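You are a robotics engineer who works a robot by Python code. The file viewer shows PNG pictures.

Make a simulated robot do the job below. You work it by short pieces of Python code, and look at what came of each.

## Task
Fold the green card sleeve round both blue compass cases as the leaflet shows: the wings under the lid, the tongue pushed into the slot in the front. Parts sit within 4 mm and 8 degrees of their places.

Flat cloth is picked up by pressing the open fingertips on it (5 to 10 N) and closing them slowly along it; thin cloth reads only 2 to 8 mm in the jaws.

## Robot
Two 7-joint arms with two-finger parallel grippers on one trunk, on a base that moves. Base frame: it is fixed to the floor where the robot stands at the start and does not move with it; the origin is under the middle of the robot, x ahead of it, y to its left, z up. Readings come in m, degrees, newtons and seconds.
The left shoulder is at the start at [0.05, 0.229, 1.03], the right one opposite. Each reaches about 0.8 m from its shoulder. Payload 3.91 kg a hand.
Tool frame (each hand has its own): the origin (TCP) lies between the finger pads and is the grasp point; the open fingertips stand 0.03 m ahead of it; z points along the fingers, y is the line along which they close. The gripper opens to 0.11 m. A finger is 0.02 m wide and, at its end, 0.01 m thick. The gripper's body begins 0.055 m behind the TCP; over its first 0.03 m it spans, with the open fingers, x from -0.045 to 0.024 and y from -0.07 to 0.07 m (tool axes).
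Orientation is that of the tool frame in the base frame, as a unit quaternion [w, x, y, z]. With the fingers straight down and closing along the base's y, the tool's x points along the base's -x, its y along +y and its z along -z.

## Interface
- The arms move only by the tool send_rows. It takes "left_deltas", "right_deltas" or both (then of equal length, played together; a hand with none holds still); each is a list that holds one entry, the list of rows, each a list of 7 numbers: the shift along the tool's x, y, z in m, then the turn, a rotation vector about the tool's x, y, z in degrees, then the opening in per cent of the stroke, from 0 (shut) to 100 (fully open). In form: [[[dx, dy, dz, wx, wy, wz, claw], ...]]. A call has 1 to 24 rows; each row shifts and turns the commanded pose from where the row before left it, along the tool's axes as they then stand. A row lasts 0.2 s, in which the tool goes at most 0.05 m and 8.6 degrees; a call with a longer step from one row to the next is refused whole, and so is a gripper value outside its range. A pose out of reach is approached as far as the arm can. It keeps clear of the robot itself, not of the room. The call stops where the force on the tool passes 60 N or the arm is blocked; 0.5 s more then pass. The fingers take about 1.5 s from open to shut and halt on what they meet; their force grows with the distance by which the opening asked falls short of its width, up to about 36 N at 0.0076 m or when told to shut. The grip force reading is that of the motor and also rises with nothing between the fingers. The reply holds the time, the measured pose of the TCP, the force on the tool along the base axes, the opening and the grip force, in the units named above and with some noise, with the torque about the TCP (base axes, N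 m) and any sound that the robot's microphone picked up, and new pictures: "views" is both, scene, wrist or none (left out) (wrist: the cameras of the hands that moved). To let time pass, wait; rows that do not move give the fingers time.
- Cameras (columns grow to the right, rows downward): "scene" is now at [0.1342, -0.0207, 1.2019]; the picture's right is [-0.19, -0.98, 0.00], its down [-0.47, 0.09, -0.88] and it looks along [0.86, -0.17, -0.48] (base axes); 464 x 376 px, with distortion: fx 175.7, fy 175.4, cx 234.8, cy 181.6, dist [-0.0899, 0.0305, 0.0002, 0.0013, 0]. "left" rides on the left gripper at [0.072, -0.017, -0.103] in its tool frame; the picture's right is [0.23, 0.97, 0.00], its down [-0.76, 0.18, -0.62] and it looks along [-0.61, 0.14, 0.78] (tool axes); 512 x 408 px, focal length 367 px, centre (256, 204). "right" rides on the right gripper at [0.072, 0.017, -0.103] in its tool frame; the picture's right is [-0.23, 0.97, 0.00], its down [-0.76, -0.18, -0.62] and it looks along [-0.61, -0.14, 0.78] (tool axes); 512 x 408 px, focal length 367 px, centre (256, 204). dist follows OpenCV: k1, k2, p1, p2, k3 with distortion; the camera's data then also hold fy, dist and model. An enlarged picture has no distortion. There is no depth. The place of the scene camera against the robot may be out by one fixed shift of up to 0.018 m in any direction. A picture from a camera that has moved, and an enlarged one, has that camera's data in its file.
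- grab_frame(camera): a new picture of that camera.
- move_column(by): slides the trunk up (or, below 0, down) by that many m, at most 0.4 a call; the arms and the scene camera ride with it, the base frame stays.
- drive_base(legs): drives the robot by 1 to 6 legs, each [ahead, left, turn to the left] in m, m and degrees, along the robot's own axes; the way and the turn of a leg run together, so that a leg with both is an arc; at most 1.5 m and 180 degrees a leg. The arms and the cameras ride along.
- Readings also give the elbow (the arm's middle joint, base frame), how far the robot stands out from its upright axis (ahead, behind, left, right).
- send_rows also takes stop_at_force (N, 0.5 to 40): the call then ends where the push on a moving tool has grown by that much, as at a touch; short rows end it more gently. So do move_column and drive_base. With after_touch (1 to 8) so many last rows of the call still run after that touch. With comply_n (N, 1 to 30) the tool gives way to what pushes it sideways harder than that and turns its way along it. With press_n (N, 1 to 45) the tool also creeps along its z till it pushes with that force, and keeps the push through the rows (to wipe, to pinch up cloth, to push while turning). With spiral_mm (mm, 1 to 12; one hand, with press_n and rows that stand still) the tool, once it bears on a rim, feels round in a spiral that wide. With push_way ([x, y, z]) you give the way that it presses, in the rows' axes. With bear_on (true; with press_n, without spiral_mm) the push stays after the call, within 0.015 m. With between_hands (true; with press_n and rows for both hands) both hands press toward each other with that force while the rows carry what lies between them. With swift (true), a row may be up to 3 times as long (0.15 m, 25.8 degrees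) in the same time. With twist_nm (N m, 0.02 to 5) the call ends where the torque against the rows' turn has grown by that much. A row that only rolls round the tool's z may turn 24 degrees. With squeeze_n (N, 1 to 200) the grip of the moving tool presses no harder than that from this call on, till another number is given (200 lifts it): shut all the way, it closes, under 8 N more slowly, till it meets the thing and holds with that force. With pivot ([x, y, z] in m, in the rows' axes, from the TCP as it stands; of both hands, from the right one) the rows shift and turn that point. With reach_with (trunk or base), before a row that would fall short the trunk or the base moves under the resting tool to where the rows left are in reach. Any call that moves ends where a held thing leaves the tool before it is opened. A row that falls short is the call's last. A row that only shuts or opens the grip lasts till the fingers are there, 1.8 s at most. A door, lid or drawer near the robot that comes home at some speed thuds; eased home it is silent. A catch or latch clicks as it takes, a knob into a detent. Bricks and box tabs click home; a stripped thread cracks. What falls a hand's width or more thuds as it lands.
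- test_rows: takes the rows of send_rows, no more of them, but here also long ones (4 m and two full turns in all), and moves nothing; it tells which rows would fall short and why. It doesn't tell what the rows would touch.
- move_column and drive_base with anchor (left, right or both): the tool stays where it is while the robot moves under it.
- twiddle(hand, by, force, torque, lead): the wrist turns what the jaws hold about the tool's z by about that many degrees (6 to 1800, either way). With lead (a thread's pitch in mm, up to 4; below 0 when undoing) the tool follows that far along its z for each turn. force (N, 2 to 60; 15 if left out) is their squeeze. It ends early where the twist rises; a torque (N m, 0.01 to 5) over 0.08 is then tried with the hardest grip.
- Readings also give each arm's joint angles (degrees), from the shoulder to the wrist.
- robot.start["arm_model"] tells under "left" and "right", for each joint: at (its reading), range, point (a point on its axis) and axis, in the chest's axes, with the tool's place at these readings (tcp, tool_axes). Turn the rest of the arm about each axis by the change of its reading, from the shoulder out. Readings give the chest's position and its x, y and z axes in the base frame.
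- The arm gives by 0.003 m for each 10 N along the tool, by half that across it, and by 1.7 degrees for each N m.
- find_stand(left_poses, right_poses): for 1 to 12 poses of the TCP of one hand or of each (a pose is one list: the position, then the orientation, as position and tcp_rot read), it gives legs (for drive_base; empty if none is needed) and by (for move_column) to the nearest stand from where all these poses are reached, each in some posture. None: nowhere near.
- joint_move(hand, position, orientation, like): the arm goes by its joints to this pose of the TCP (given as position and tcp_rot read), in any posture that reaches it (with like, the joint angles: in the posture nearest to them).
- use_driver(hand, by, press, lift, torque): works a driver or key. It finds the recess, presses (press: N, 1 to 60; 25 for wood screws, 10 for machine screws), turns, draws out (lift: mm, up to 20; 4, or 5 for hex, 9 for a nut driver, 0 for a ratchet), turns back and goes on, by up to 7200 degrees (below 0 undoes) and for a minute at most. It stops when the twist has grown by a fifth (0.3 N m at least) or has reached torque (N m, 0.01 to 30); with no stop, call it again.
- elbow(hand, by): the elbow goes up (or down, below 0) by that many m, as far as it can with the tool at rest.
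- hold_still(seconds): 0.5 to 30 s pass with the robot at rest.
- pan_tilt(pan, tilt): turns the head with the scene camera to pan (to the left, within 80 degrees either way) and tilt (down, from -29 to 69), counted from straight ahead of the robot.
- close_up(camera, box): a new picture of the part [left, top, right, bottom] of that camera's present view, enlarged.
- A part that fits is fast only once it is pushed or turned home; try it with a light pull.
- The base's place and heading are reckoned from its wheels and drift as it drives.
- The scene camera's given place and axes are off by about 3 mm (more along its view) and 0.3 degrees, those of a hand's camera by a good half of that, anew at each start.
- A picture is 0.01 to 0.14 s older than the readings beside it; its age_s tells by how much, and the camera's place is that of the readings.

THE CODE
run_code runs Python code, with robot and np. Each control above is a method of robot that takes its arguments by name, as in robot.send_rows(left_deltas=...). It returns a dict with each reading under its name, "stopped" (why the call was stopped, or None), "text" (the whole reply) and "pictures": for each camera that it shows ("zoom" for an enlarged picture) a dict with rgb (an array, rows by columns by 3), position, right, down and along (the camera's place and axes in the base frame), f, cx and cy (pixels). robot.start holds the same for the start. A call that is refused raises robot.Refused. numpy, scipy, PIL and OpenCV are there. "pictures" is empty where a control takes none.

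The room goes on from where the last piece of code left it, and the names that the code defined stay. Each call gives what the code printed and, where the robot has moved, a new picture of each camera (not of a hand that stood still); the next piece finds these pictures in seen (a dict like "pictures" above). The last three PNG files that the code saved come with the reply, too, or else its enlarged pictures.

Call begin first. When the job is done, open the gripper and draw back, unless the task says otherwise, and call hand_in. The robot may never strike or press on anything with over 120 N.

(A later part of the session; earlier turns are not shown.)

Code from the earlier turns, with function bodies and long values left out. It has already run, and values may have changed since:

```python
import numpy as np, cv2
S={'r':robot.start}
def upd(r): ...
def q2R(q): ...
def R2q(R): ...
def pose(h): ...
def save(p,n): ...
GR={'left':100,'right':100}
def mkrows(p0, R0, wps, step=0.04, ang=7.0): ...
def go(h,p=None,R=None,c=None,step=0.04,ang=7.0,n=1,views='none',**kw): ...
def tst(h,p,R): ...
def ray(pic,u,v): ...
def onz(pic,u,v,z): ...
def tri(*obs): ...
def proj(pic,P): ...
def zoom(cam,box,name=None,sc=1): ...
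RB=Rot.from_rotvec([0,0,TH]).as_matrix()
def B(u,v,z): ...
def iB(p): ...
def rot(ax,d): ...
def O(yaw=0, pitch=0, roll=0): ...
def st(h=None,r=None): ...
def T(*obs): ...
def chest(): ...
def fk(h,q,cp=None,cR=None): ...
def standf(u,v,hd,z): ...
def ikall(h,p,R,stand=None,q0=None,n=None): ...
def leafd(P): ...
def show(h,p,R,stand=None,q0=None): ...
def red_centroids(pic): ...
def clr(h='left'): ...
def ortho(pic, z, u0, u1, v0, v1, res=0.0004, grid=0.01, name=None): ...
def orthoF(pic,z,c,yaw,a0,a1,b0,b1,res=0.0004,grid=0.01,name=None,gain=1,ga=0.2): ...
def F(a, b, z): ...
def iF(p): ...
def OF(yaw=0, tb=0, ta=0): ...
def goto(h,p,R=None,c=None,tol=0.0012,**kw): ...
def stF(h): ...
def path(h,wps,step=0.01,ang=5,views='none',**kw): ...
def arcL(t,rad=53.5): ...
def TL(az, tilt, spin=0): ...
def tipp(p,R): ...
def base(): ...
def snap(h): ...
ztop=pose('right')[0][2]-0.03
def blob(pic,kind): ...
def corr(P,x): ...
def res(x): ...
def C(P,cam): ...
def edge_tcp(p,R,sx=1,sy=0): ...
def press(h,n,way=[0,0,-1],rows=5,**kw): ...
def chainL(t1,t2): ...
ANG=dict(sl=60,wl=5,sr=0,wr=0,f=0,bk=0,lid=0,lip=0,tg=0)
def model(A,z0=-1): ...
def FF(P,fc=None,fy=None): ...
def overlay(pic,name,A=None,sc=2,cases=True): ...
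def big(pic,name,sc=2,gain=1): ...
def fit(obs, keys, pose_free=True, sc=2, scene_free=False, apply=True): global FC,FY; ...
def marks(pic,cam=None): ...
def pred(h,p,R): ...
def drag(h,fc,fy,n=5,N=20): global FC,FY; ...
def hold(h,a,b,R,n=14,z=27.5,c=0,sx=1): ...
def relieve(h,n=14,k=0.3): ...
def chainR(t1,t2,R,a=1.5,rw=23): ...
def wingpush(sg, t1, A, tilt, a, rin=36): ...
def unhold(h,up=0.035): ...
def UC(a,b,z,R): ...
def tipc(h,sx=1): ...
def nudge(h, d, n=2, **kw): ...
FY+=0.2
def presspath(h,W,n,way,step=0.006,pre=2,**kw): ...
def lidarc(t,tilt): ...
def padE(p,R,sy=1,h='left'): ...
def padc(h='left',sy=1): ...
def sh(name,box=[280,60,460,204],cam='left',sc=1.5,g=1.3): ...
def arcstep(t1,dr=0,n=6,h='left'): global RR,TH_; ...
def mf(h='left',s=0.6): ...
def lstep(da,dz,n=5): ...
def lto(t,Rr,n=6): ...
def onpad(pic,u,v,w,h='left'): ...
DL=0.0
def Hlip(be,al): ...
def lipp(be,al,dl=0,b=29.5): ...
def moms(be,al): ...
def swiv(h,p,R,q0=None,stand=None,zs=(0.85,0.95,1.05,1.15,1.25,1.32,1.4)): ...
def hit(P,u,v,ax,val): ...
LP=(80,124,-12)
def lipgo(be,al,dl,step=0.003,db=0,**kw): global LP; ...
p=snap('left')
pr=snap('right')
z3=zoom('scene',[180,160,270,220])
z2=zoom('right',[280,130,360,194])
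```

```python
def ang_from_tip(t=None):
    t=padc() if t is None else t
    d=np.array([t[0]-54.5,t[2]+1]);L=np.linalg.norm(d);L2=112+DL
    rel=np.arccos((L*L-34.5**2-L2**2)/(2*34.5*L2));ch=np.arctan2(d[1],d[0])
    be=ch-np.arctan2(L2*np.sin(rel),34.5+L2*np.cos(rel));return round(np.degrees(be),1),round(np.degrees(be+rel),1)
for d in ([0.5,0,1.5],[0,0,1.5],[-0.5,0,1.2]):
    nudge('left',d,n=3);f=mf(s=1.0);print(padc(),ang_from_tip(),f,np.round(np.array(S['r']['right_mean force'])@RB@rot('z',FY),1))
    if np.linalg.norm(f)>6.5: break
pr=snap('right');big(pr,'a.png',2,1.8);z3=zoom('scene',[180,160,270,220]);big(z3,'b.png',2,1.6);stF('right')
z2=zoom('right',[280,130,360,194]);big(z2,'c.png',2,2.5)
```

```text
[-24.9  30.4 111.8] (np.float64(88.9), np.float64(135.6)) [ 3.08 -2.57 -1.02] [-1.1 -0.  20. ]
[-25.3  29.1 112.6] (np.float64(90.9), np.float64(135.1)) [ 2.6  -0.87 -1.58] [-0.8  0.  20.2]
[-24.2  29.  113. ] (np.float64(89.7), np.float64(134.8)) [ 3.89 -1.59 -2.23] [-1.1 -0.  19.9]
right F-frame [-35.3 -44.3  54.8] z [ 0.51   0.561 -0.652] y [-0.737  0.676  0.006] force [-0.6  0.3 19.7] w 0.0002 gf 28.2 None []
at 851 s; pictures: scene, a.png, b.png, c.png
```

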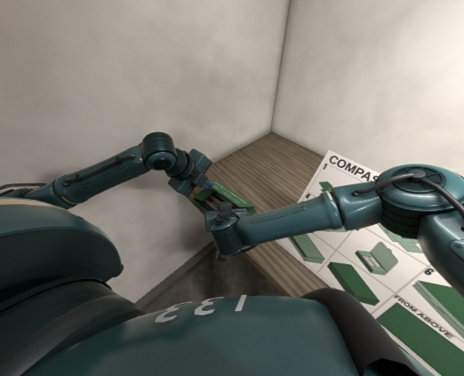

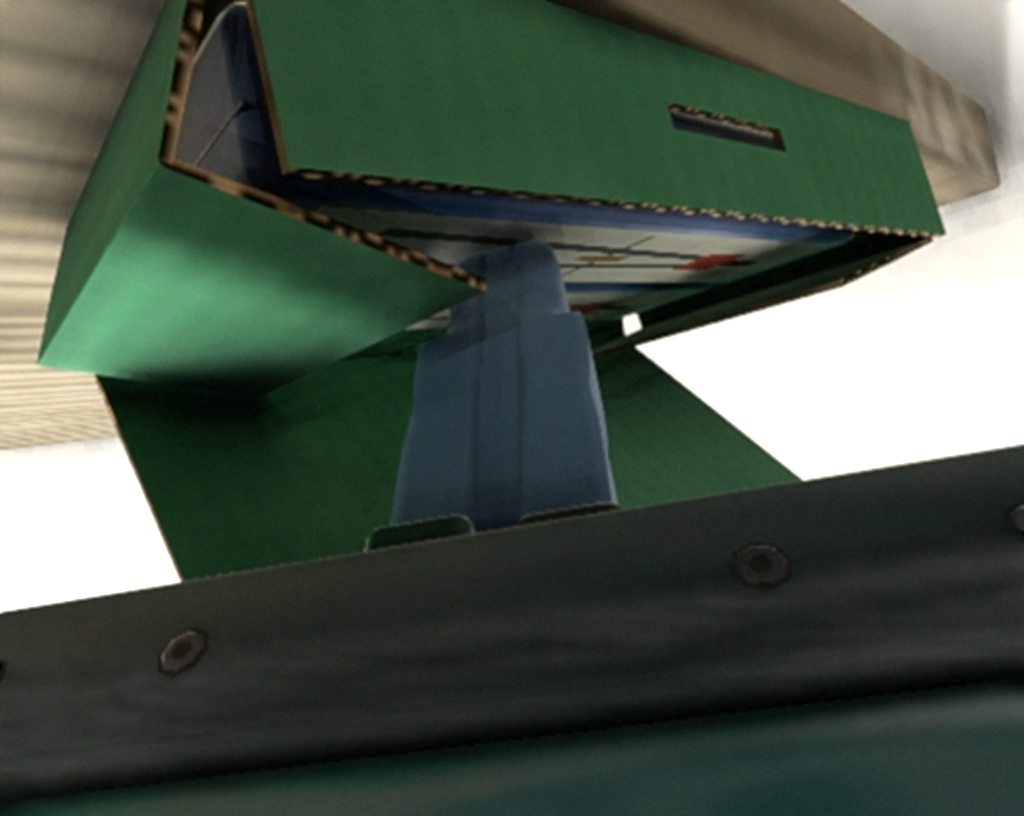

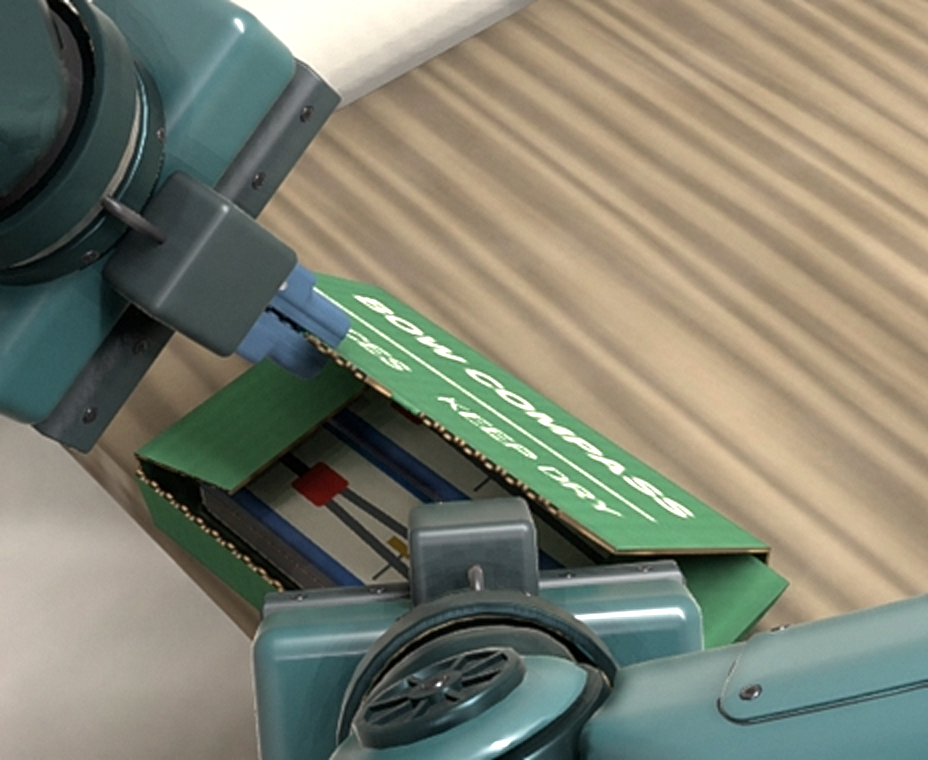

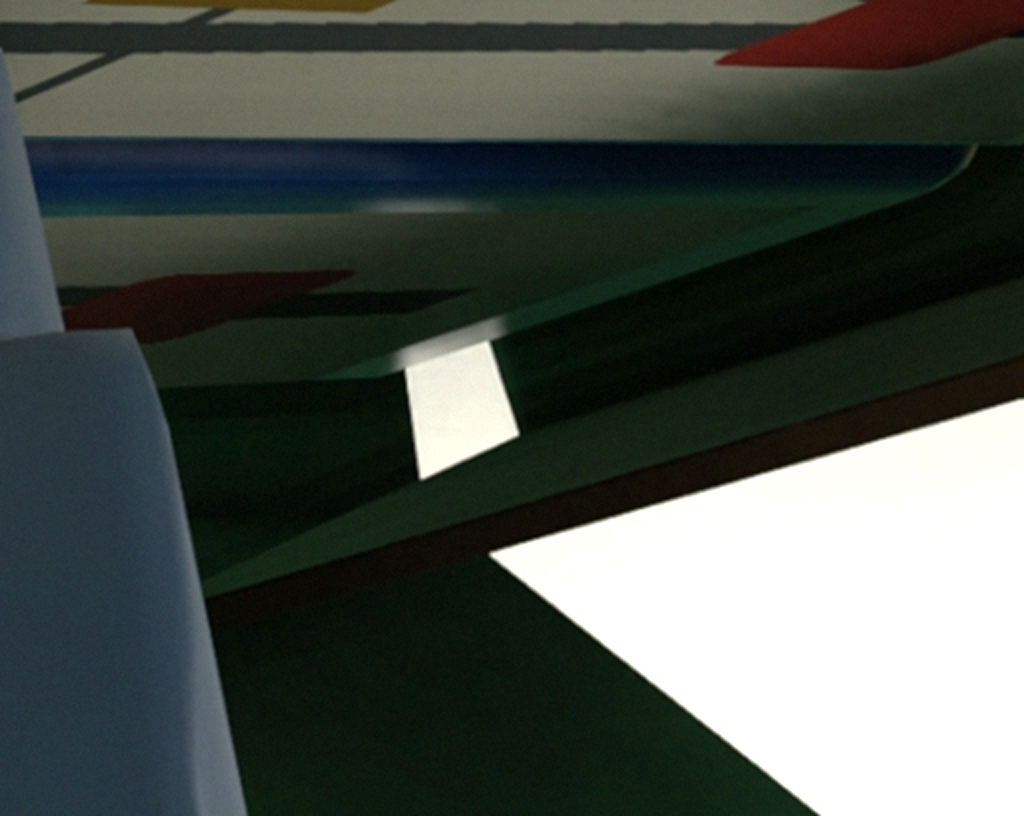

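```python
nudge('left',[-1.2,-0.4,1.5],n=3)
for i in range(4):
    if i: upd(robot.hold_still(seconds=20))
    f=mf(s=2.0);print(S['r']['clock'],padc(),ang_from_tip(),f,np.round(np.array(S['r']['right_mean force'])@RB@rot('z',FY),1))
pr=snap('right');big(pr,'a.png',2,1.8);z3=zoom('scene',[180,160,270,220]);big(z3,'b.png',2,1.6);stF('right')
z2=zoom('right',[280,130,360,194]);big(z2,'c.png',2,2.5)
```

```text
853.5 [-25.5  29.3 114.2] (np.float64(94.0), np.float64(133.8)) [ 4.77 -1.21 -2.93] [-1.1 -0.2 20.1]
875.5 [-24.9  31.3 115.7] (np.float64(95.9), np.float64(132.6)) [ 3.37 -1.03 -1.63] [-0.9  0.  20. ]
897.5 [-24.9  31.3 115.7] (np.float64(95.9), np.float64(132.6)) [ 3.04 -0.96 -1.47] [-1.  -0.2 20.2]
919.5 [-25.1  31.3 115.8] (np.float64(96.4), np.float64(132.5)) [ 2.78 -0.85 -1.38] [-0.8 -0.1 19.9]
right F-frame [-35.5 -44.3  54.8] z [ 0.509  0.562 -0.652] y [-0.738  0.675  0.005] force [-1.3  0.5 19.2] w 0.0002 gf 28.0 None []
at 920 s; pictures: scene, a.png, b.png, c.png
```

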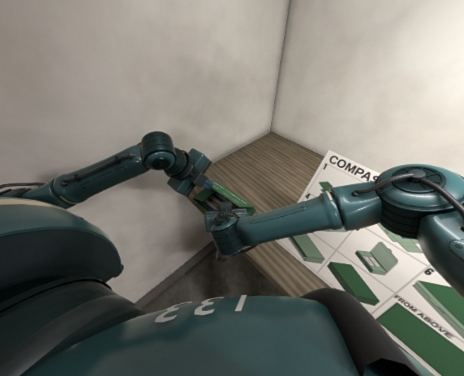

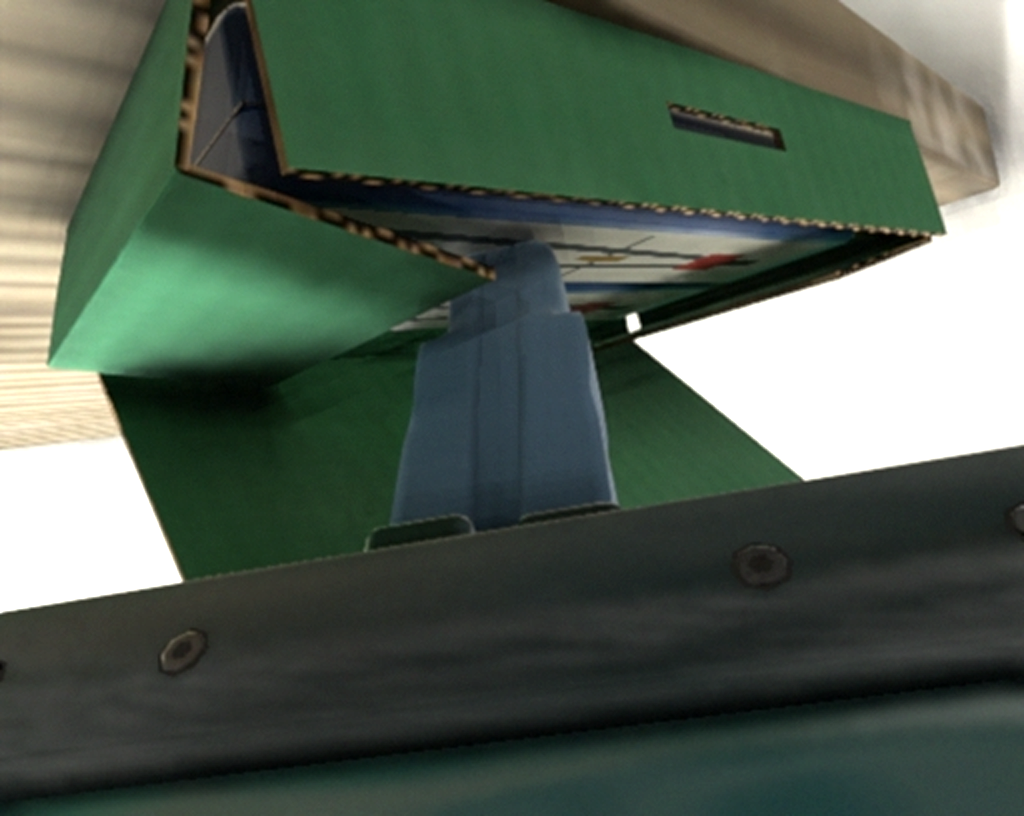

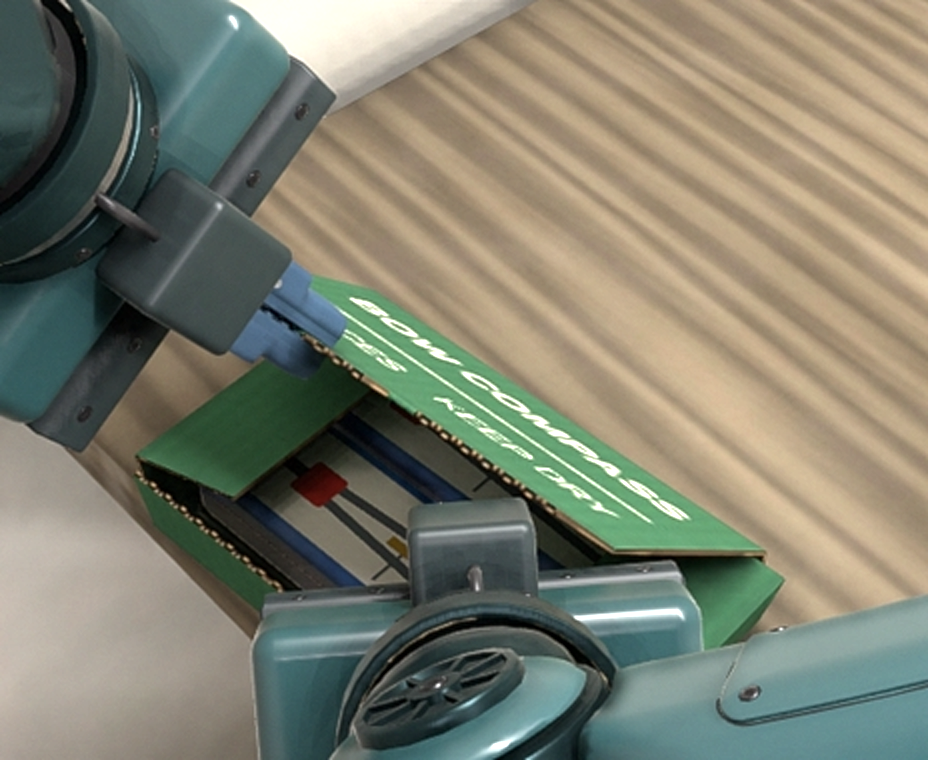

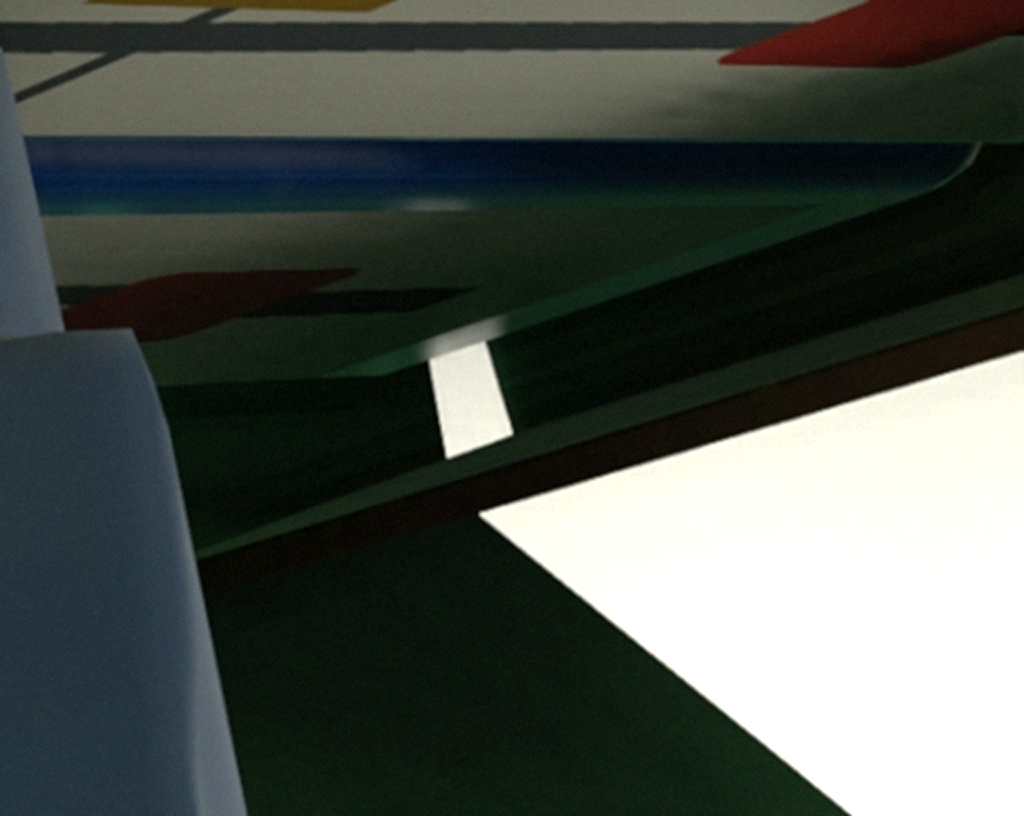

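```python
for i in range(4):
    upd(robot.hold_still(seconds=28))
    f=mf(s=2.0);print(S['r']['clock'],padc(),ang_from_tip(),f)
for be,al,dl in [(88,155,-18),(90,178,-22)]:
    print(be,al);swiv('left',*lipp(be,al,dl),zs=(0.85,0.95,1.0,1.05,1.15))
RT=TL(0,70)
print('tongue');swiv('left',UC(-75,0,27,RT),RT,zs=(0.85,0.95,1.0,1.05,1.15))
```

```text
950.0 [-25.1  31.3 115.8] (np.float64(96.4), np.float64(132.5)) [ 2.75 -0.86 -1.19]
980.0 [-25.2  31.4 115.9] (np.float64(96.8), np.float64(132.4)) [ 2.63 -0.56 -1.21]
1010.0 [-24.9  31.4 116.2] (np.float64(96.9), np.float64(132.2)) [ 2.26 -0.38 -1.54]
1040.0 [-25.   31.5 116.2] (np.float64(97.1), np.float64(132.2)) [ 1.92 -0.37 -1.35]
88 155
   (0.85, 0.0, [0.166, 0.358, 0.85], [-8, 5, 18, 137, 31, -88, -113])
   (0.95, 0.0, [0.071, 0.529, 0.95], [-16, 47, 3, 137, 38, -63, -76])
   (1.0, 0.0, [0.069, 0.57, 1.0], [-16, 59, -3, 137, 36, -55, -64])
   (1.05, 0.0, [0.077, 0.601, 1.05], [-13, 71, -11, 137, 32, -48, -51])
   (1.15, 0.1, [0.114, 0.636, 1.141], [77, 85, -108, 137, 20, -39, -25])
90 178
   (0.85, 0.0, [0.136, 0.257, 0.865], [-21, -10, 28, 129, 53, -63, -145])
   (0.95, 0.0, [0.009, 0.466, 0.95], [-35, 39, 4, 129, 31, -23, -87])
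   (1.0, 0.0, [0.018, 0.533, 1.0], [-35, 55, -5, 129, -5, -19, -41])
   (1.05, 0.0, [0.048, 0.586, 1.05], [-29, 70, -18, 129, -35, -25, -1])
   (1.15, 0.3, [0.125, 0.637, 1.121], [65, 81, -122, 129, -51, -41, 30])
tongue
   (0.85, 0.0, [0.118, 0.213, 0.886], [-28, -17, 28, 128, 62, -57, -69])
   (0.95, 0.0, [-0.01, 0.431, 0.95], [-41, 34, 1, 128, 25, -13, 0])
   (1.0, 0.0, [0.008, 0.523, 1.0], [-38, 54, -12, 128, -48, -18, 85])
   (1.05, 0.1, [0.048, 0.581, 1.04], [-26, 68, -31, 128, -61, -31, 107])
   (1.15, 0.3, [0.151, 0.639, 1.1], [61, 75, -129, 128, -62, -55, 125])
at 1040 s; pictures: scene
```

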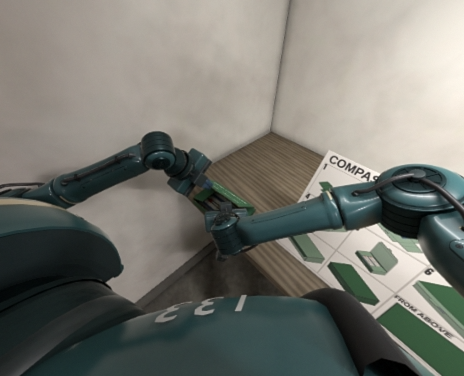

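```python
DL=1.8;print(ang_from_tip());stF('left')
be,al=ang_from_tip();R=pose('left')[1];zf=(RB@rot('z',FY)).T@R[:,2];tl=np.degrees(np.arctan2(zf[0],-zf[2]));LP=(be,al,tl-(al-90));print(LP)
lipgo(84,127,-9,step=0.002)
print(np.round(np.array(S['r']['left_torque'])@RB@rot('z',FY),2))
pr=snap('right');big(pr,'a.png',2,1.8)
```

```text
(np.float64(92.2), np.float64(133.4))
left F-frame [-40.8  31.6 141.7] z [ 0.517 -0.004 -0.856] y [0.856 0.004 0.517] force [ 2.5 -0.3 -1.5] w 0.0007 gf 35.5 None []
(np.float64(92.2), np.float64(133.4), np.float64(-12.279451386527246))
left F-frame [-26.9  30.7 150.6] z [ 0.468 -0.004 -0.884] y [0.884 0.006 0.468] force [-0.  -1.6 -0.2] w 0.0007 gf 35.8 None []
(84, 127) tip [-12.2  30.7 124.4] f [ 0.73 -2.3  -1.01] Mback 26 Mlid -3 Nmm
want [-10.4 124.2] elbow [0.189 0.619 1.025]
[-0.03 -0.06 -0.05]
at 1044 s; pictures: scene, left, a.png
```

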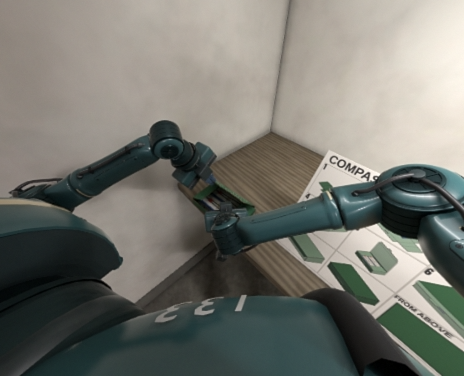

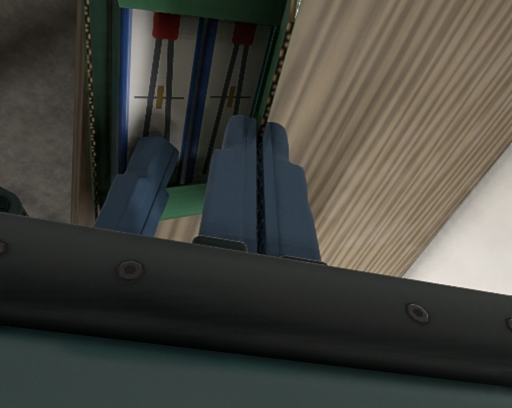

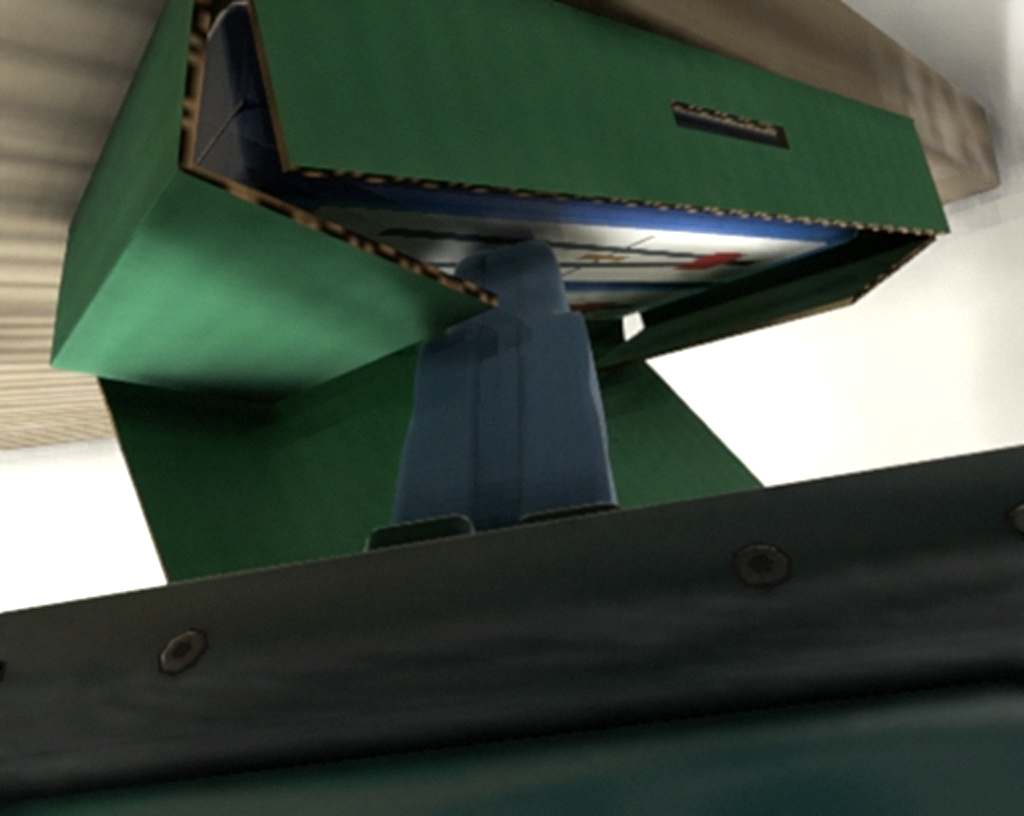

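```python
nudge('left',[0,-0.7,-0.6]);print(mf())
p0,R=pose('right')
go('right',p0+[0,0,0.0065],R,step=0.0015);print(tipc('right').round(1),mf('right'))
p1=pose('right')[0]
path('right',[(p1+[0,0,0.003]-0.008*R[:,2],R),(p1+[0,0,0.004]-0.04*R[:,2],R)],step=0.005,stop_at_force=4)
p2=pose('right')[0]
path('right',[(p2-0.02*R[:,2]+RB@rot('z',FY)@np.array([-0.035,-0.04,0.0]),R)],step=0.01,stop_at_force=4);print(tipc('right').round(1));clr('right');st('right')
print(mf(),padc())
pr=snap('right');big(pr,'a.png',2,1.5);p=snap('left');big(p,'b.png',2,1.4);marks(p,'left')
```

```text
[ 0.69 -0.4  -0.09]
right p [0.5364 0.4411 0.8564] z [ 0.454  0.592 -0.666] y [-0.792  0.61   0.001] F [ 1.1 -0.4  8.4] w 0.0002 gf 28.1 el [0.62 0.13 1.12] j [  85  -14 -119   93 -150   66  -73] stop None t 1046.0
[-24.4 -32.6  27.8] [-0.14 -0.1   7.99]
right F-frame [-55.8 -65.2  82.6] z [ 0.508  0.556 -0.658] y [-0.738  0.675  0.001] force [0.2 0.4 0. ] w 0.0002 gf 27.8 None []
right F-frame [-100.2 -118.    95.4] z [ 0.509  0.562 -0.652] y [-0.738  0.675  0.005] force [1.  1.1 0.3] w 0.0002 gf 28.3 None []
[ -89.3 -105.9   68.3]
leaf clearance 0.146 max v 0.281
right p [0.4776 0.3621 0.8966] z [ 0.46   0.603 -0.652] y [-0.792  0.61   0.005] F [0.9 1.1 0.3] w 0.0002 gf 28.3 el [0.63 0.12 1.15] j [  90  -12 -117  117 -151   84  -63] stop None t 1052.3
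[ 0.4  -0.21  0.35] [-11.7  31.7 121.5]
red []
gold []
at 1054 s; pictures: scene, right, a.png, b.png
```

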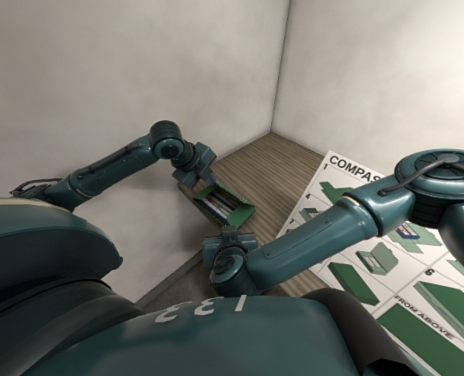

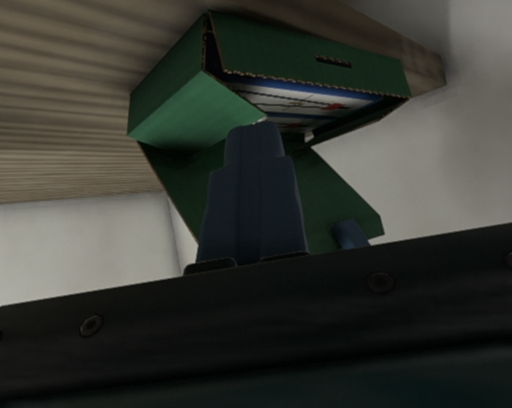

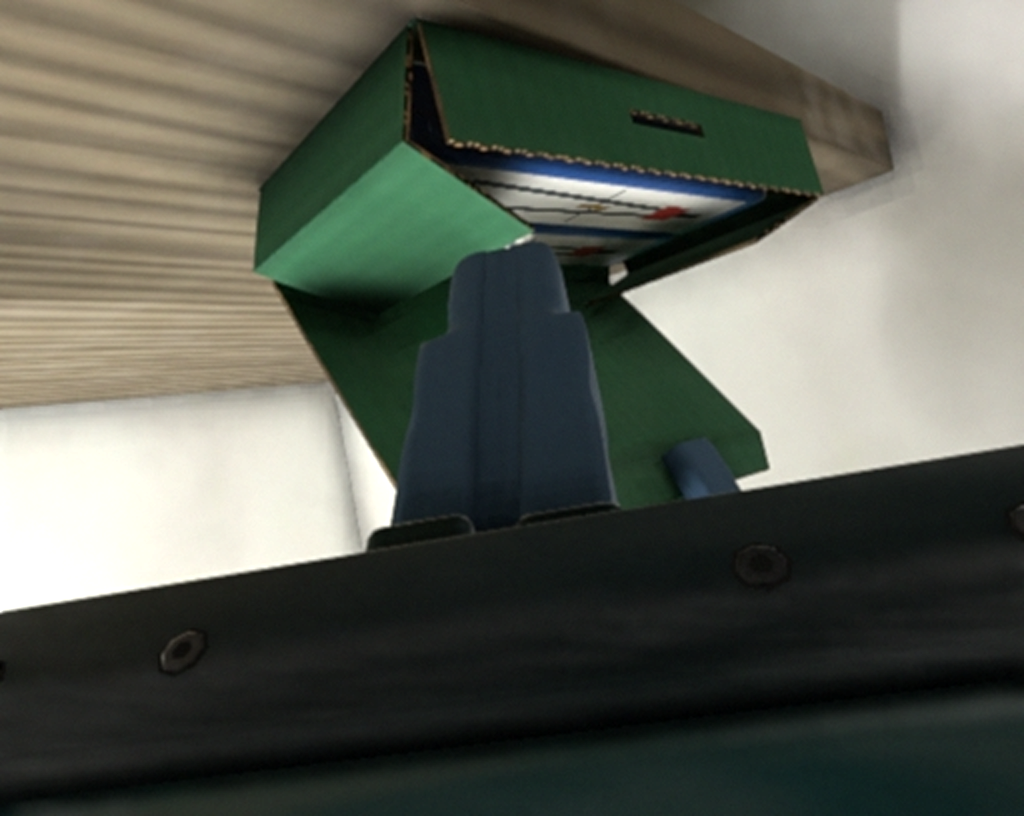

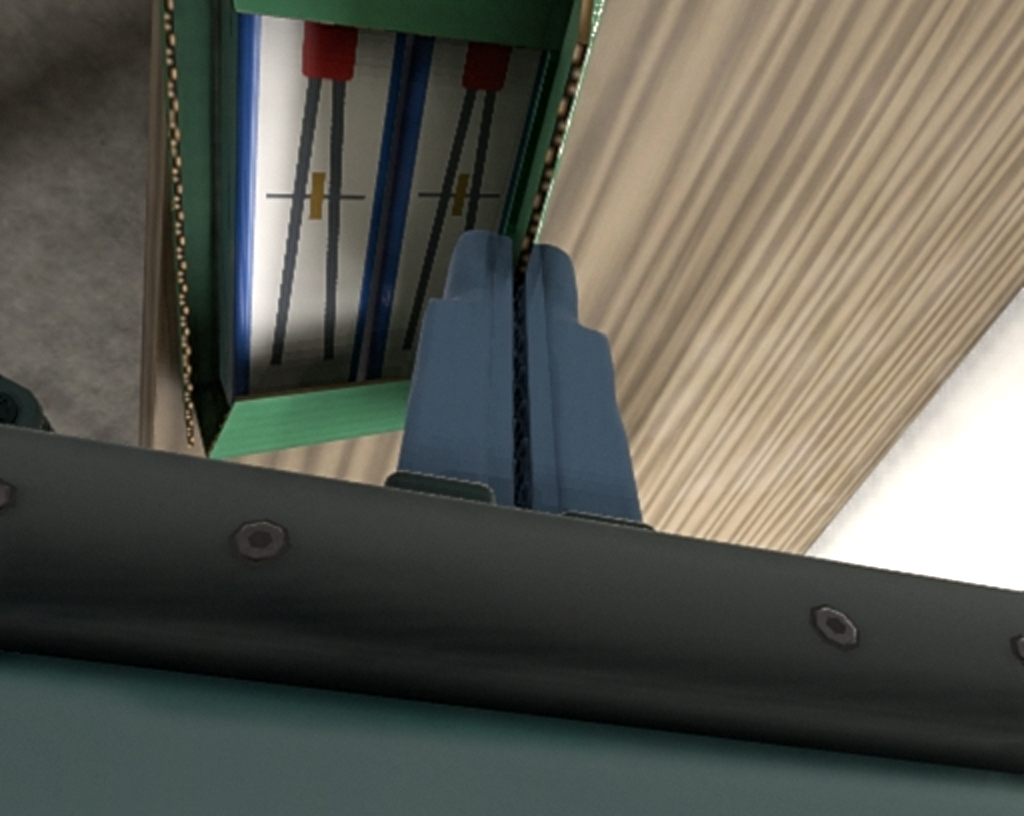

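```python
obs=[(pr,'right','front',0,417,22),(pr,'right','front',1,450,143),(pr,'right','front',2,821,194),(pr,'right','front',3,802,119),(pr,'right','slot',0,632,111),(pr,'right','slot',2,703,136),
(pr,'right','sideR',1,406,140),(pr,'right','sideR',2,255,271),(pr,'right','sideR',3,260,187),(pr,'right','wingR',1,535,231),(pr,'right','lid',3,760,432),(pr,'right','lip',2,767,468),(pr,'right','wingL',1,757,240),
(p,'left','front',1,191,444),(p,'left','wingR',0,210,456),(p,'left','wingR',1,236,400),(p,'left','wingL',1,236,12),(p,'left','lip',2,582,42)]
obs=[(o[0],o[1],'lip' if o[2]=='lid' else o[2],*o[3:]) for o in obs]
ANG.update(bk=84,lid=43,lip=-9,tg=0)
fit(obs,['bk','lid','lip','f','sr','wr','sl','wl'])
Pl=C(p,'left')
for u,v in [(317,195),(461,194),(329,79),(483,89),(276,364),(329,359),(409,349)]: print(iF(onz(Pl,u/2,v/2,ztop)).round(1))
overlay(C(pr,'right'),'a.png');overlay(Pl,'b.png')
```

```text
FC [563.5 490.1] FY 5.82 {'bk': 79.0, 'lid': 49.7, 'lip': -12.5, 'f': 83.7, 'sr': 76.6, 'wr': 78.9, 'sl': 82.2, 'wl': 75.7} res mm [ 0.  -0.3 -0.4 -0.1  1.3  0.5 -1.1  0.2 -1.9 -0.3  0.3  1.1 -0.3  0.1
 -0.2 -0.1  0.3 -0.1 -0.1  0.6 -0.3 -0.4  0.1  0.9 -0.6  0.5  0.1 -0.2
 -1.1  0.  -0.2 -0.6 -1.3 -0.3 -0.1 -1. ]
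[-18.5  -0.2  27.5]
[29.8  0.1 27.5]
[-17.2  33.7  27.5]
[30.3 34.3 27.5]
[-29.  -62.7  27.5]
[-10.3 -63.1  27.5]
[ 20.5 -62.6  27.5]
at 1054 s; pictures: a.png, b.png
```

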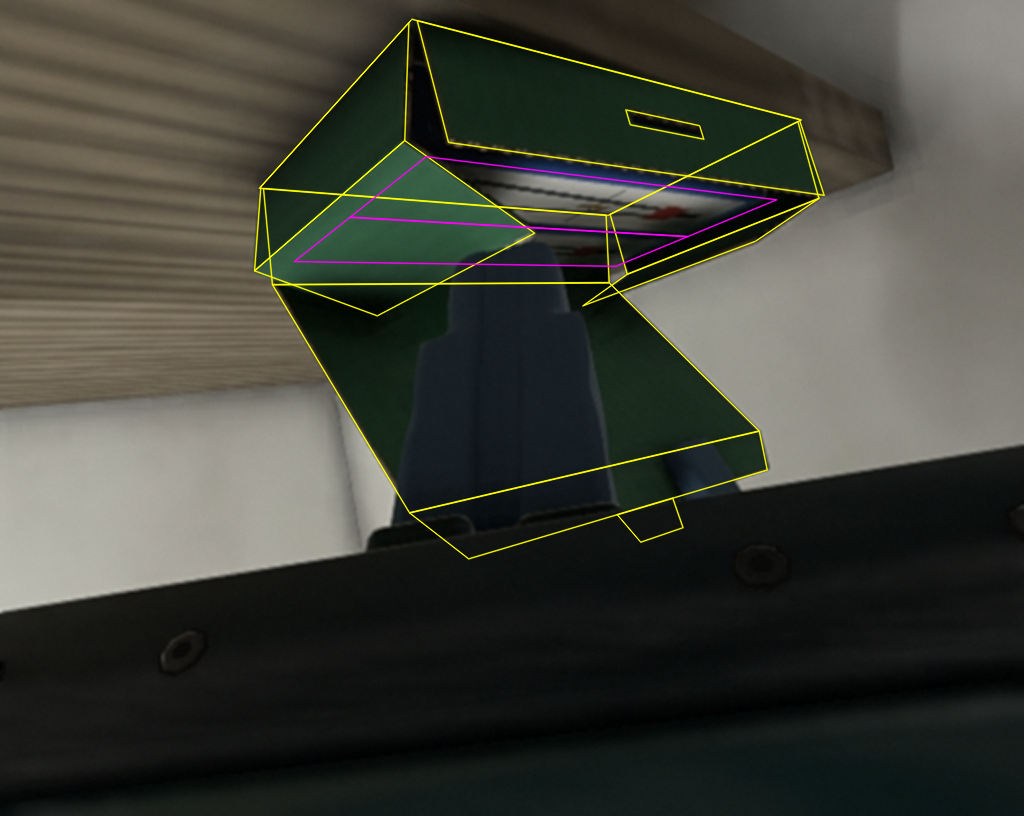

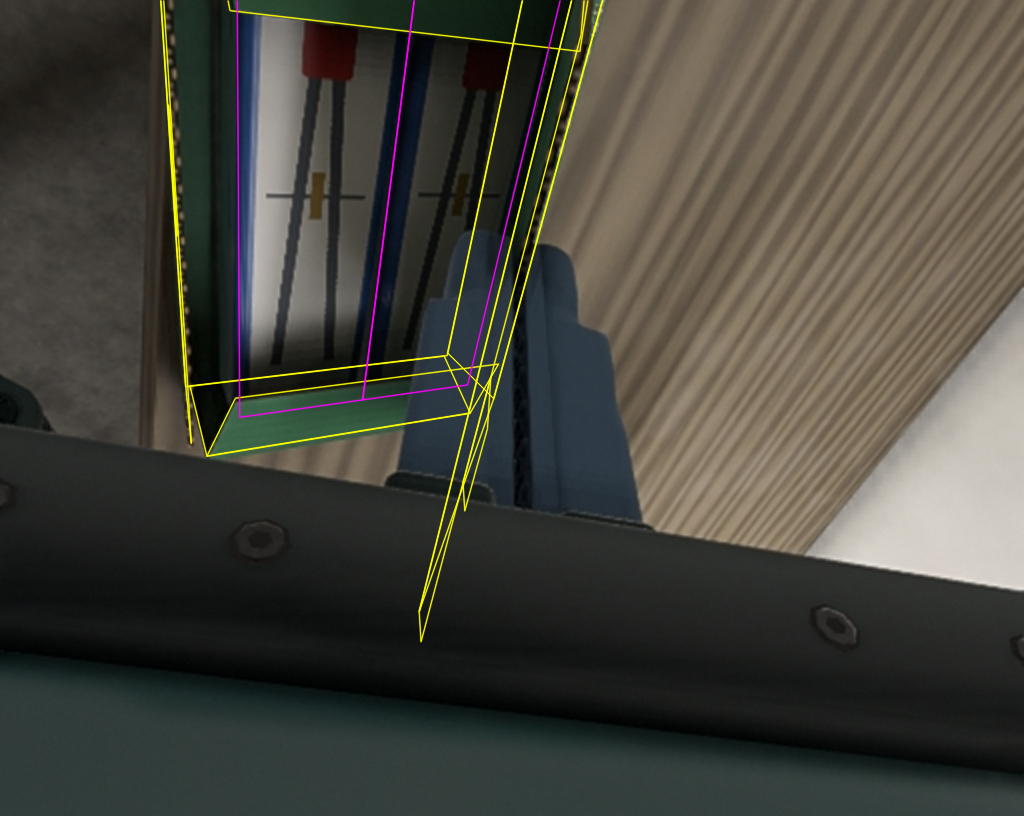

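```python
z=zoom('left',[60,0,310,230]);big(z,'a.png',2,2.2)
z=zoom('left',[75,120,195,225]);big(z,'b.png',2,3)
```

```text
at 1054 s; pictures: a.png, b.png
```

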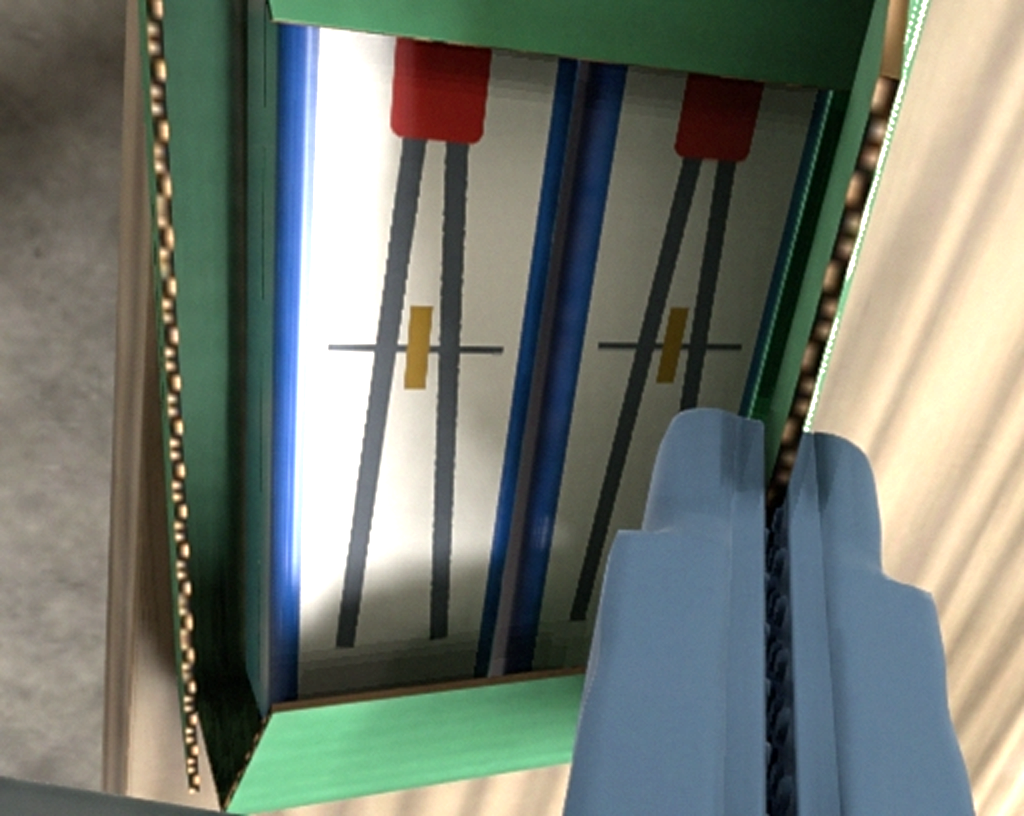

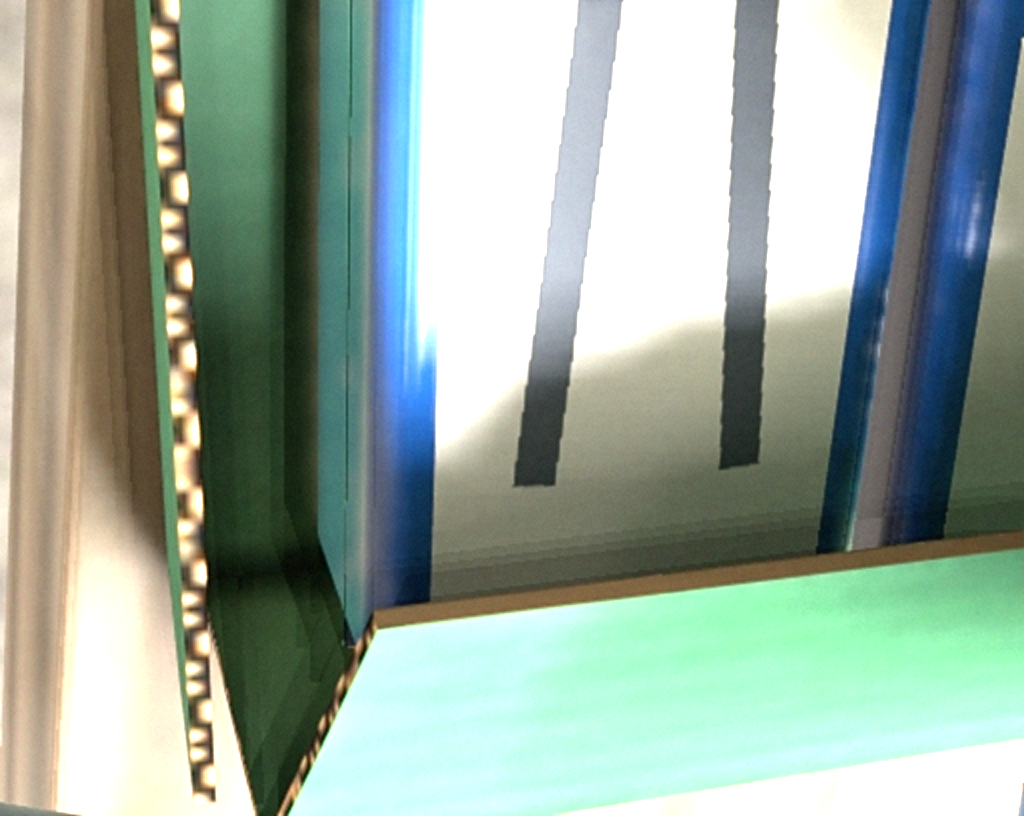

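```python
DL=1.0
be,al=ang_from_tip();R=pose('left')[1];zf=(RB@rot('z',FY)).T@R[:,2];tl=np.degrees(np.arctan2(zf[0],-zf[2]));LP=(be,al,tl-(al-90));print(LP,padc());stF('left')
p0,R0=lipp(*LP)
print(robot.test_rows(left_deltas=[mkrows(p0,R0,[(*lipp(85,150,-16),0),(*lipp(85,170,-22),0)],0.03,6)])['text'])
lipgo(84,140,-13,step=0.003,stop_at_force=5)
lipgo(84,152,-17,step=0.003,stop_at_force=5);st('left')
pr=snap('right');big(pr,'a.png',2,1.5);z3=zoom('scene',[165,150,275,235]);big(z3,'b.png',2,1.4)
```

```text
(np.float64(76.7), np.float64(128.1), np.float64(-10.202119240692838)) [ -7.3  29.6 121.5]
left F-frame [-21.6  30.  147.8] z [ 0.468 -0.012 -0.884] y [ 0.884 -0.008  0.468] force [-0.1 -0.6  0.1] w 0.0007 gf 36.0 None []
every row is in reach
left F-frame [-44.4  29.4 131.5] z [ 0.599 -0.011 -0.8  ] y [ 0.8   -0.008  0.599] force [ 0.5 -1.   0.4] w 0.0007 gf 36.0 None []
(84, 140) tip [-25.9  29.1 107.8] f [ 0.   -0.41  1.29] Mback 107 Mlid 112 Nmm
want [-28.5 105.9] elbow [0.127 0.618 1.049]
left F-frame [-62.1  28.2 109.5] z [ 0.705 -0.014 -0.709] y [ 0.709 -0.007  0.705] force [0.3 0.6 0.8] w 0.0007 gf 35.9 None []
(84, 152) tip [-40.8  27.8  88.5] f [-0.29  0.32  1.74] Mback 142 Mlid 158 Nmm
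want [-41.7  86.4] elbow [0.093 0.618 1.086]
left p [0.4988 0.5119 0.9108] z [ 0.701  0.058 -0.711] y [0.708 0.067 0.703] F [-0.1 -0.6  2.4] w 0.0007 gf 35.9 el [0.09 0.62 1.09] j [ -5  78 -18 138  35 -48 -45] stop None t 1060.8
at 1061 s; pictures: scene, left, a.png, b.png
```

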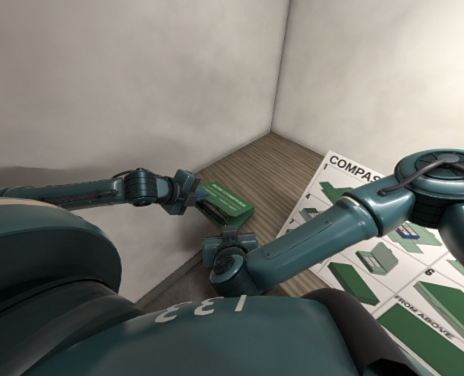

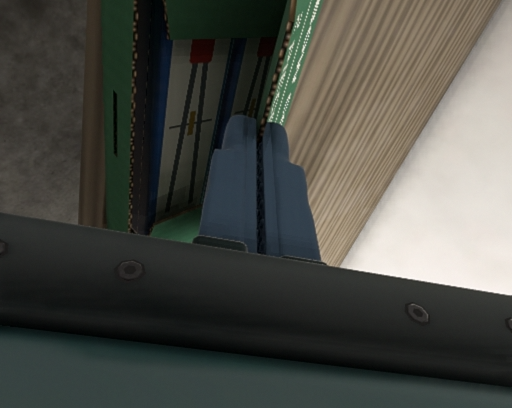

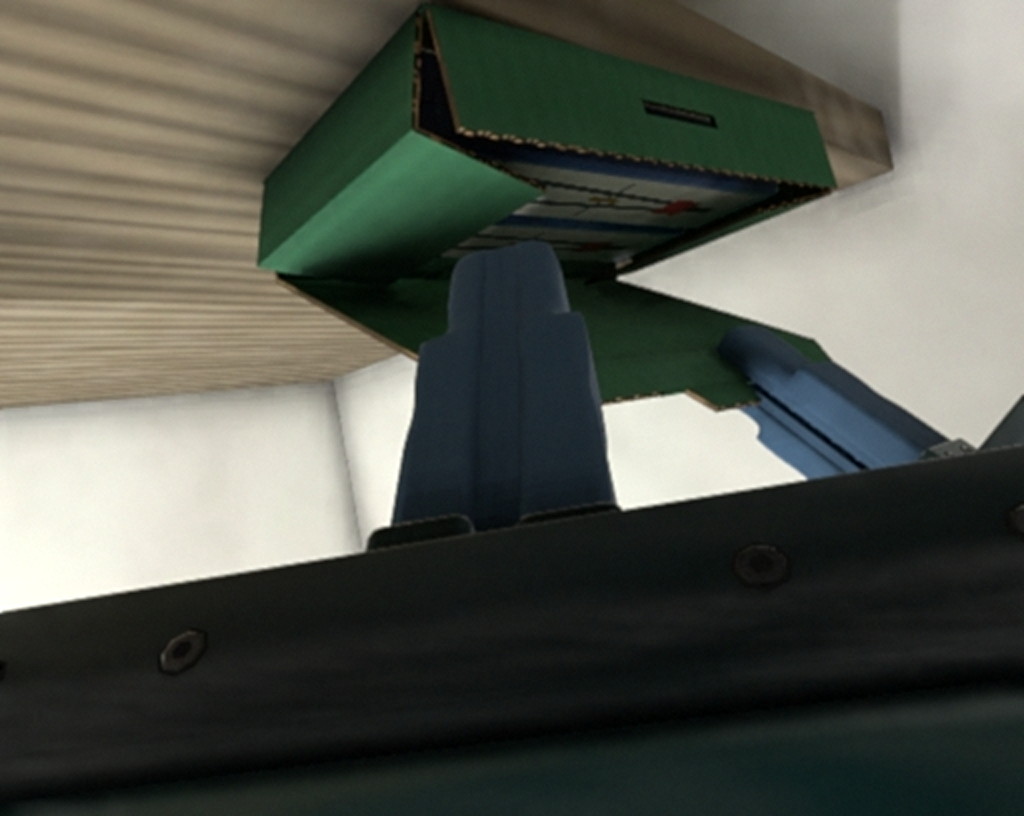

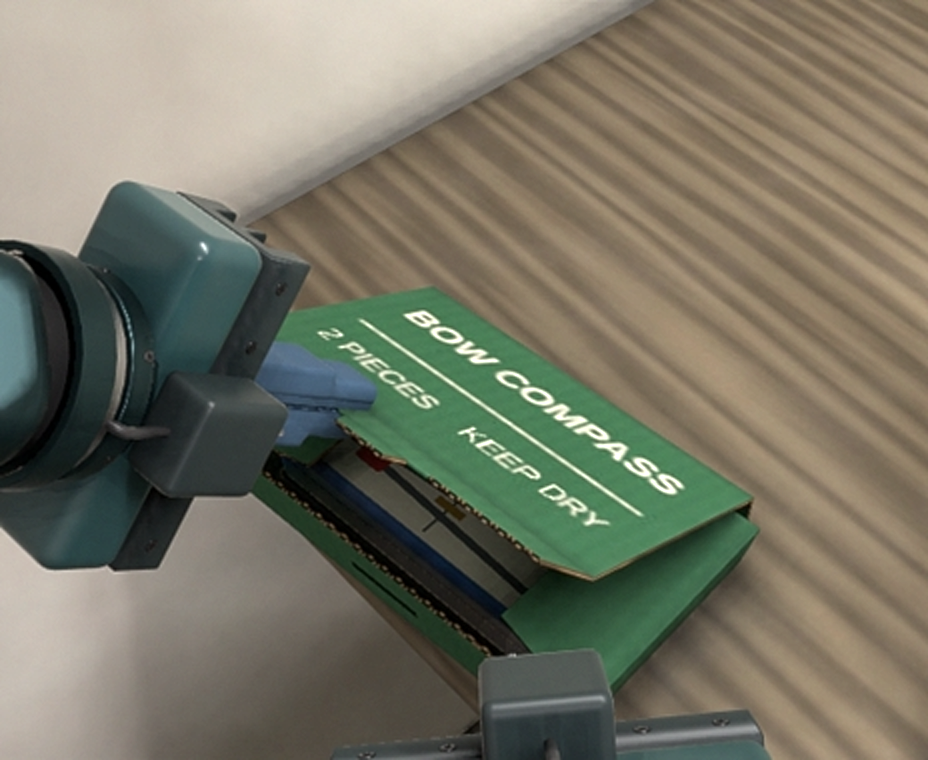

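```python
obs=[(pr,'right','front',0,430,4),(pr,'right','front',1,460,131),(pr,'right','front',2,836,187),(pr,'right','front',3,813,112),(pr,'right','slot',0,643,100),(pr,'right','slot',2,718,128),
(pr,'right','sideR',1,417,127),(pr,'right','sideR',2,258,265),(pr,'right','sideR',3,264,183),(pr,'right','wingR',1,541,185),(pr,'right','lip',3,813,340),(pr,'right','tg',0,688,392),(pr,'right','tg',1,717,409),(pr,'right','lid',0,277,277)]
ANG.update(bk=80,lid=70,lip=-17,tg=0)
fit(obs,['bk','lid','lip','f','sr','wr']);print(padc(),ang_from_tip())
overlay(C(pr,'right'),'a.png')
for i in range(3):
    nudge('left',[9,0,-0.3],n=8,stop_at_force=5);print(padc(),mf(),S['r']['stopped'])
pr=snap('right');big(pr,'b.png',2,1.5);z3=zoom('scene',[165,150,275,235]);big(z3,'c.png',2,1.4)
```

```text
FC [557.4 488.9] FY 5.75 {'bk': 77.9, 'lid': 73.2, 'lip': -15.2, 'f': 83.7, 'sr': 75.1, 'wr': 95.4} res mm [-0.3  0.3  0.3 -0.1  0.8  0.9 -0.1  0.  -0.9 -0.  -0.   0.9 -0.9  0.
 -0.5 -0.1  0.4 -1.2  1.7 -0.1  0.4  0.2 -0.9 -0.6  0.7  0.5 -0.3  1. ]
[-34.6  28.4  88.4] (np.float64(74.9), np.float64(150.2))
[-27.8  27.7  88.9] [-1.77 -0.52  2.81] None
[-17.5  28.8  88.6] [-1.38 -0.09  2.36] None
[-9.5 29.5 89.5] [-1.62  0.09  2.68] None
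at 1069 s; pictures: scene, left, a.png, b.png, c.png
```

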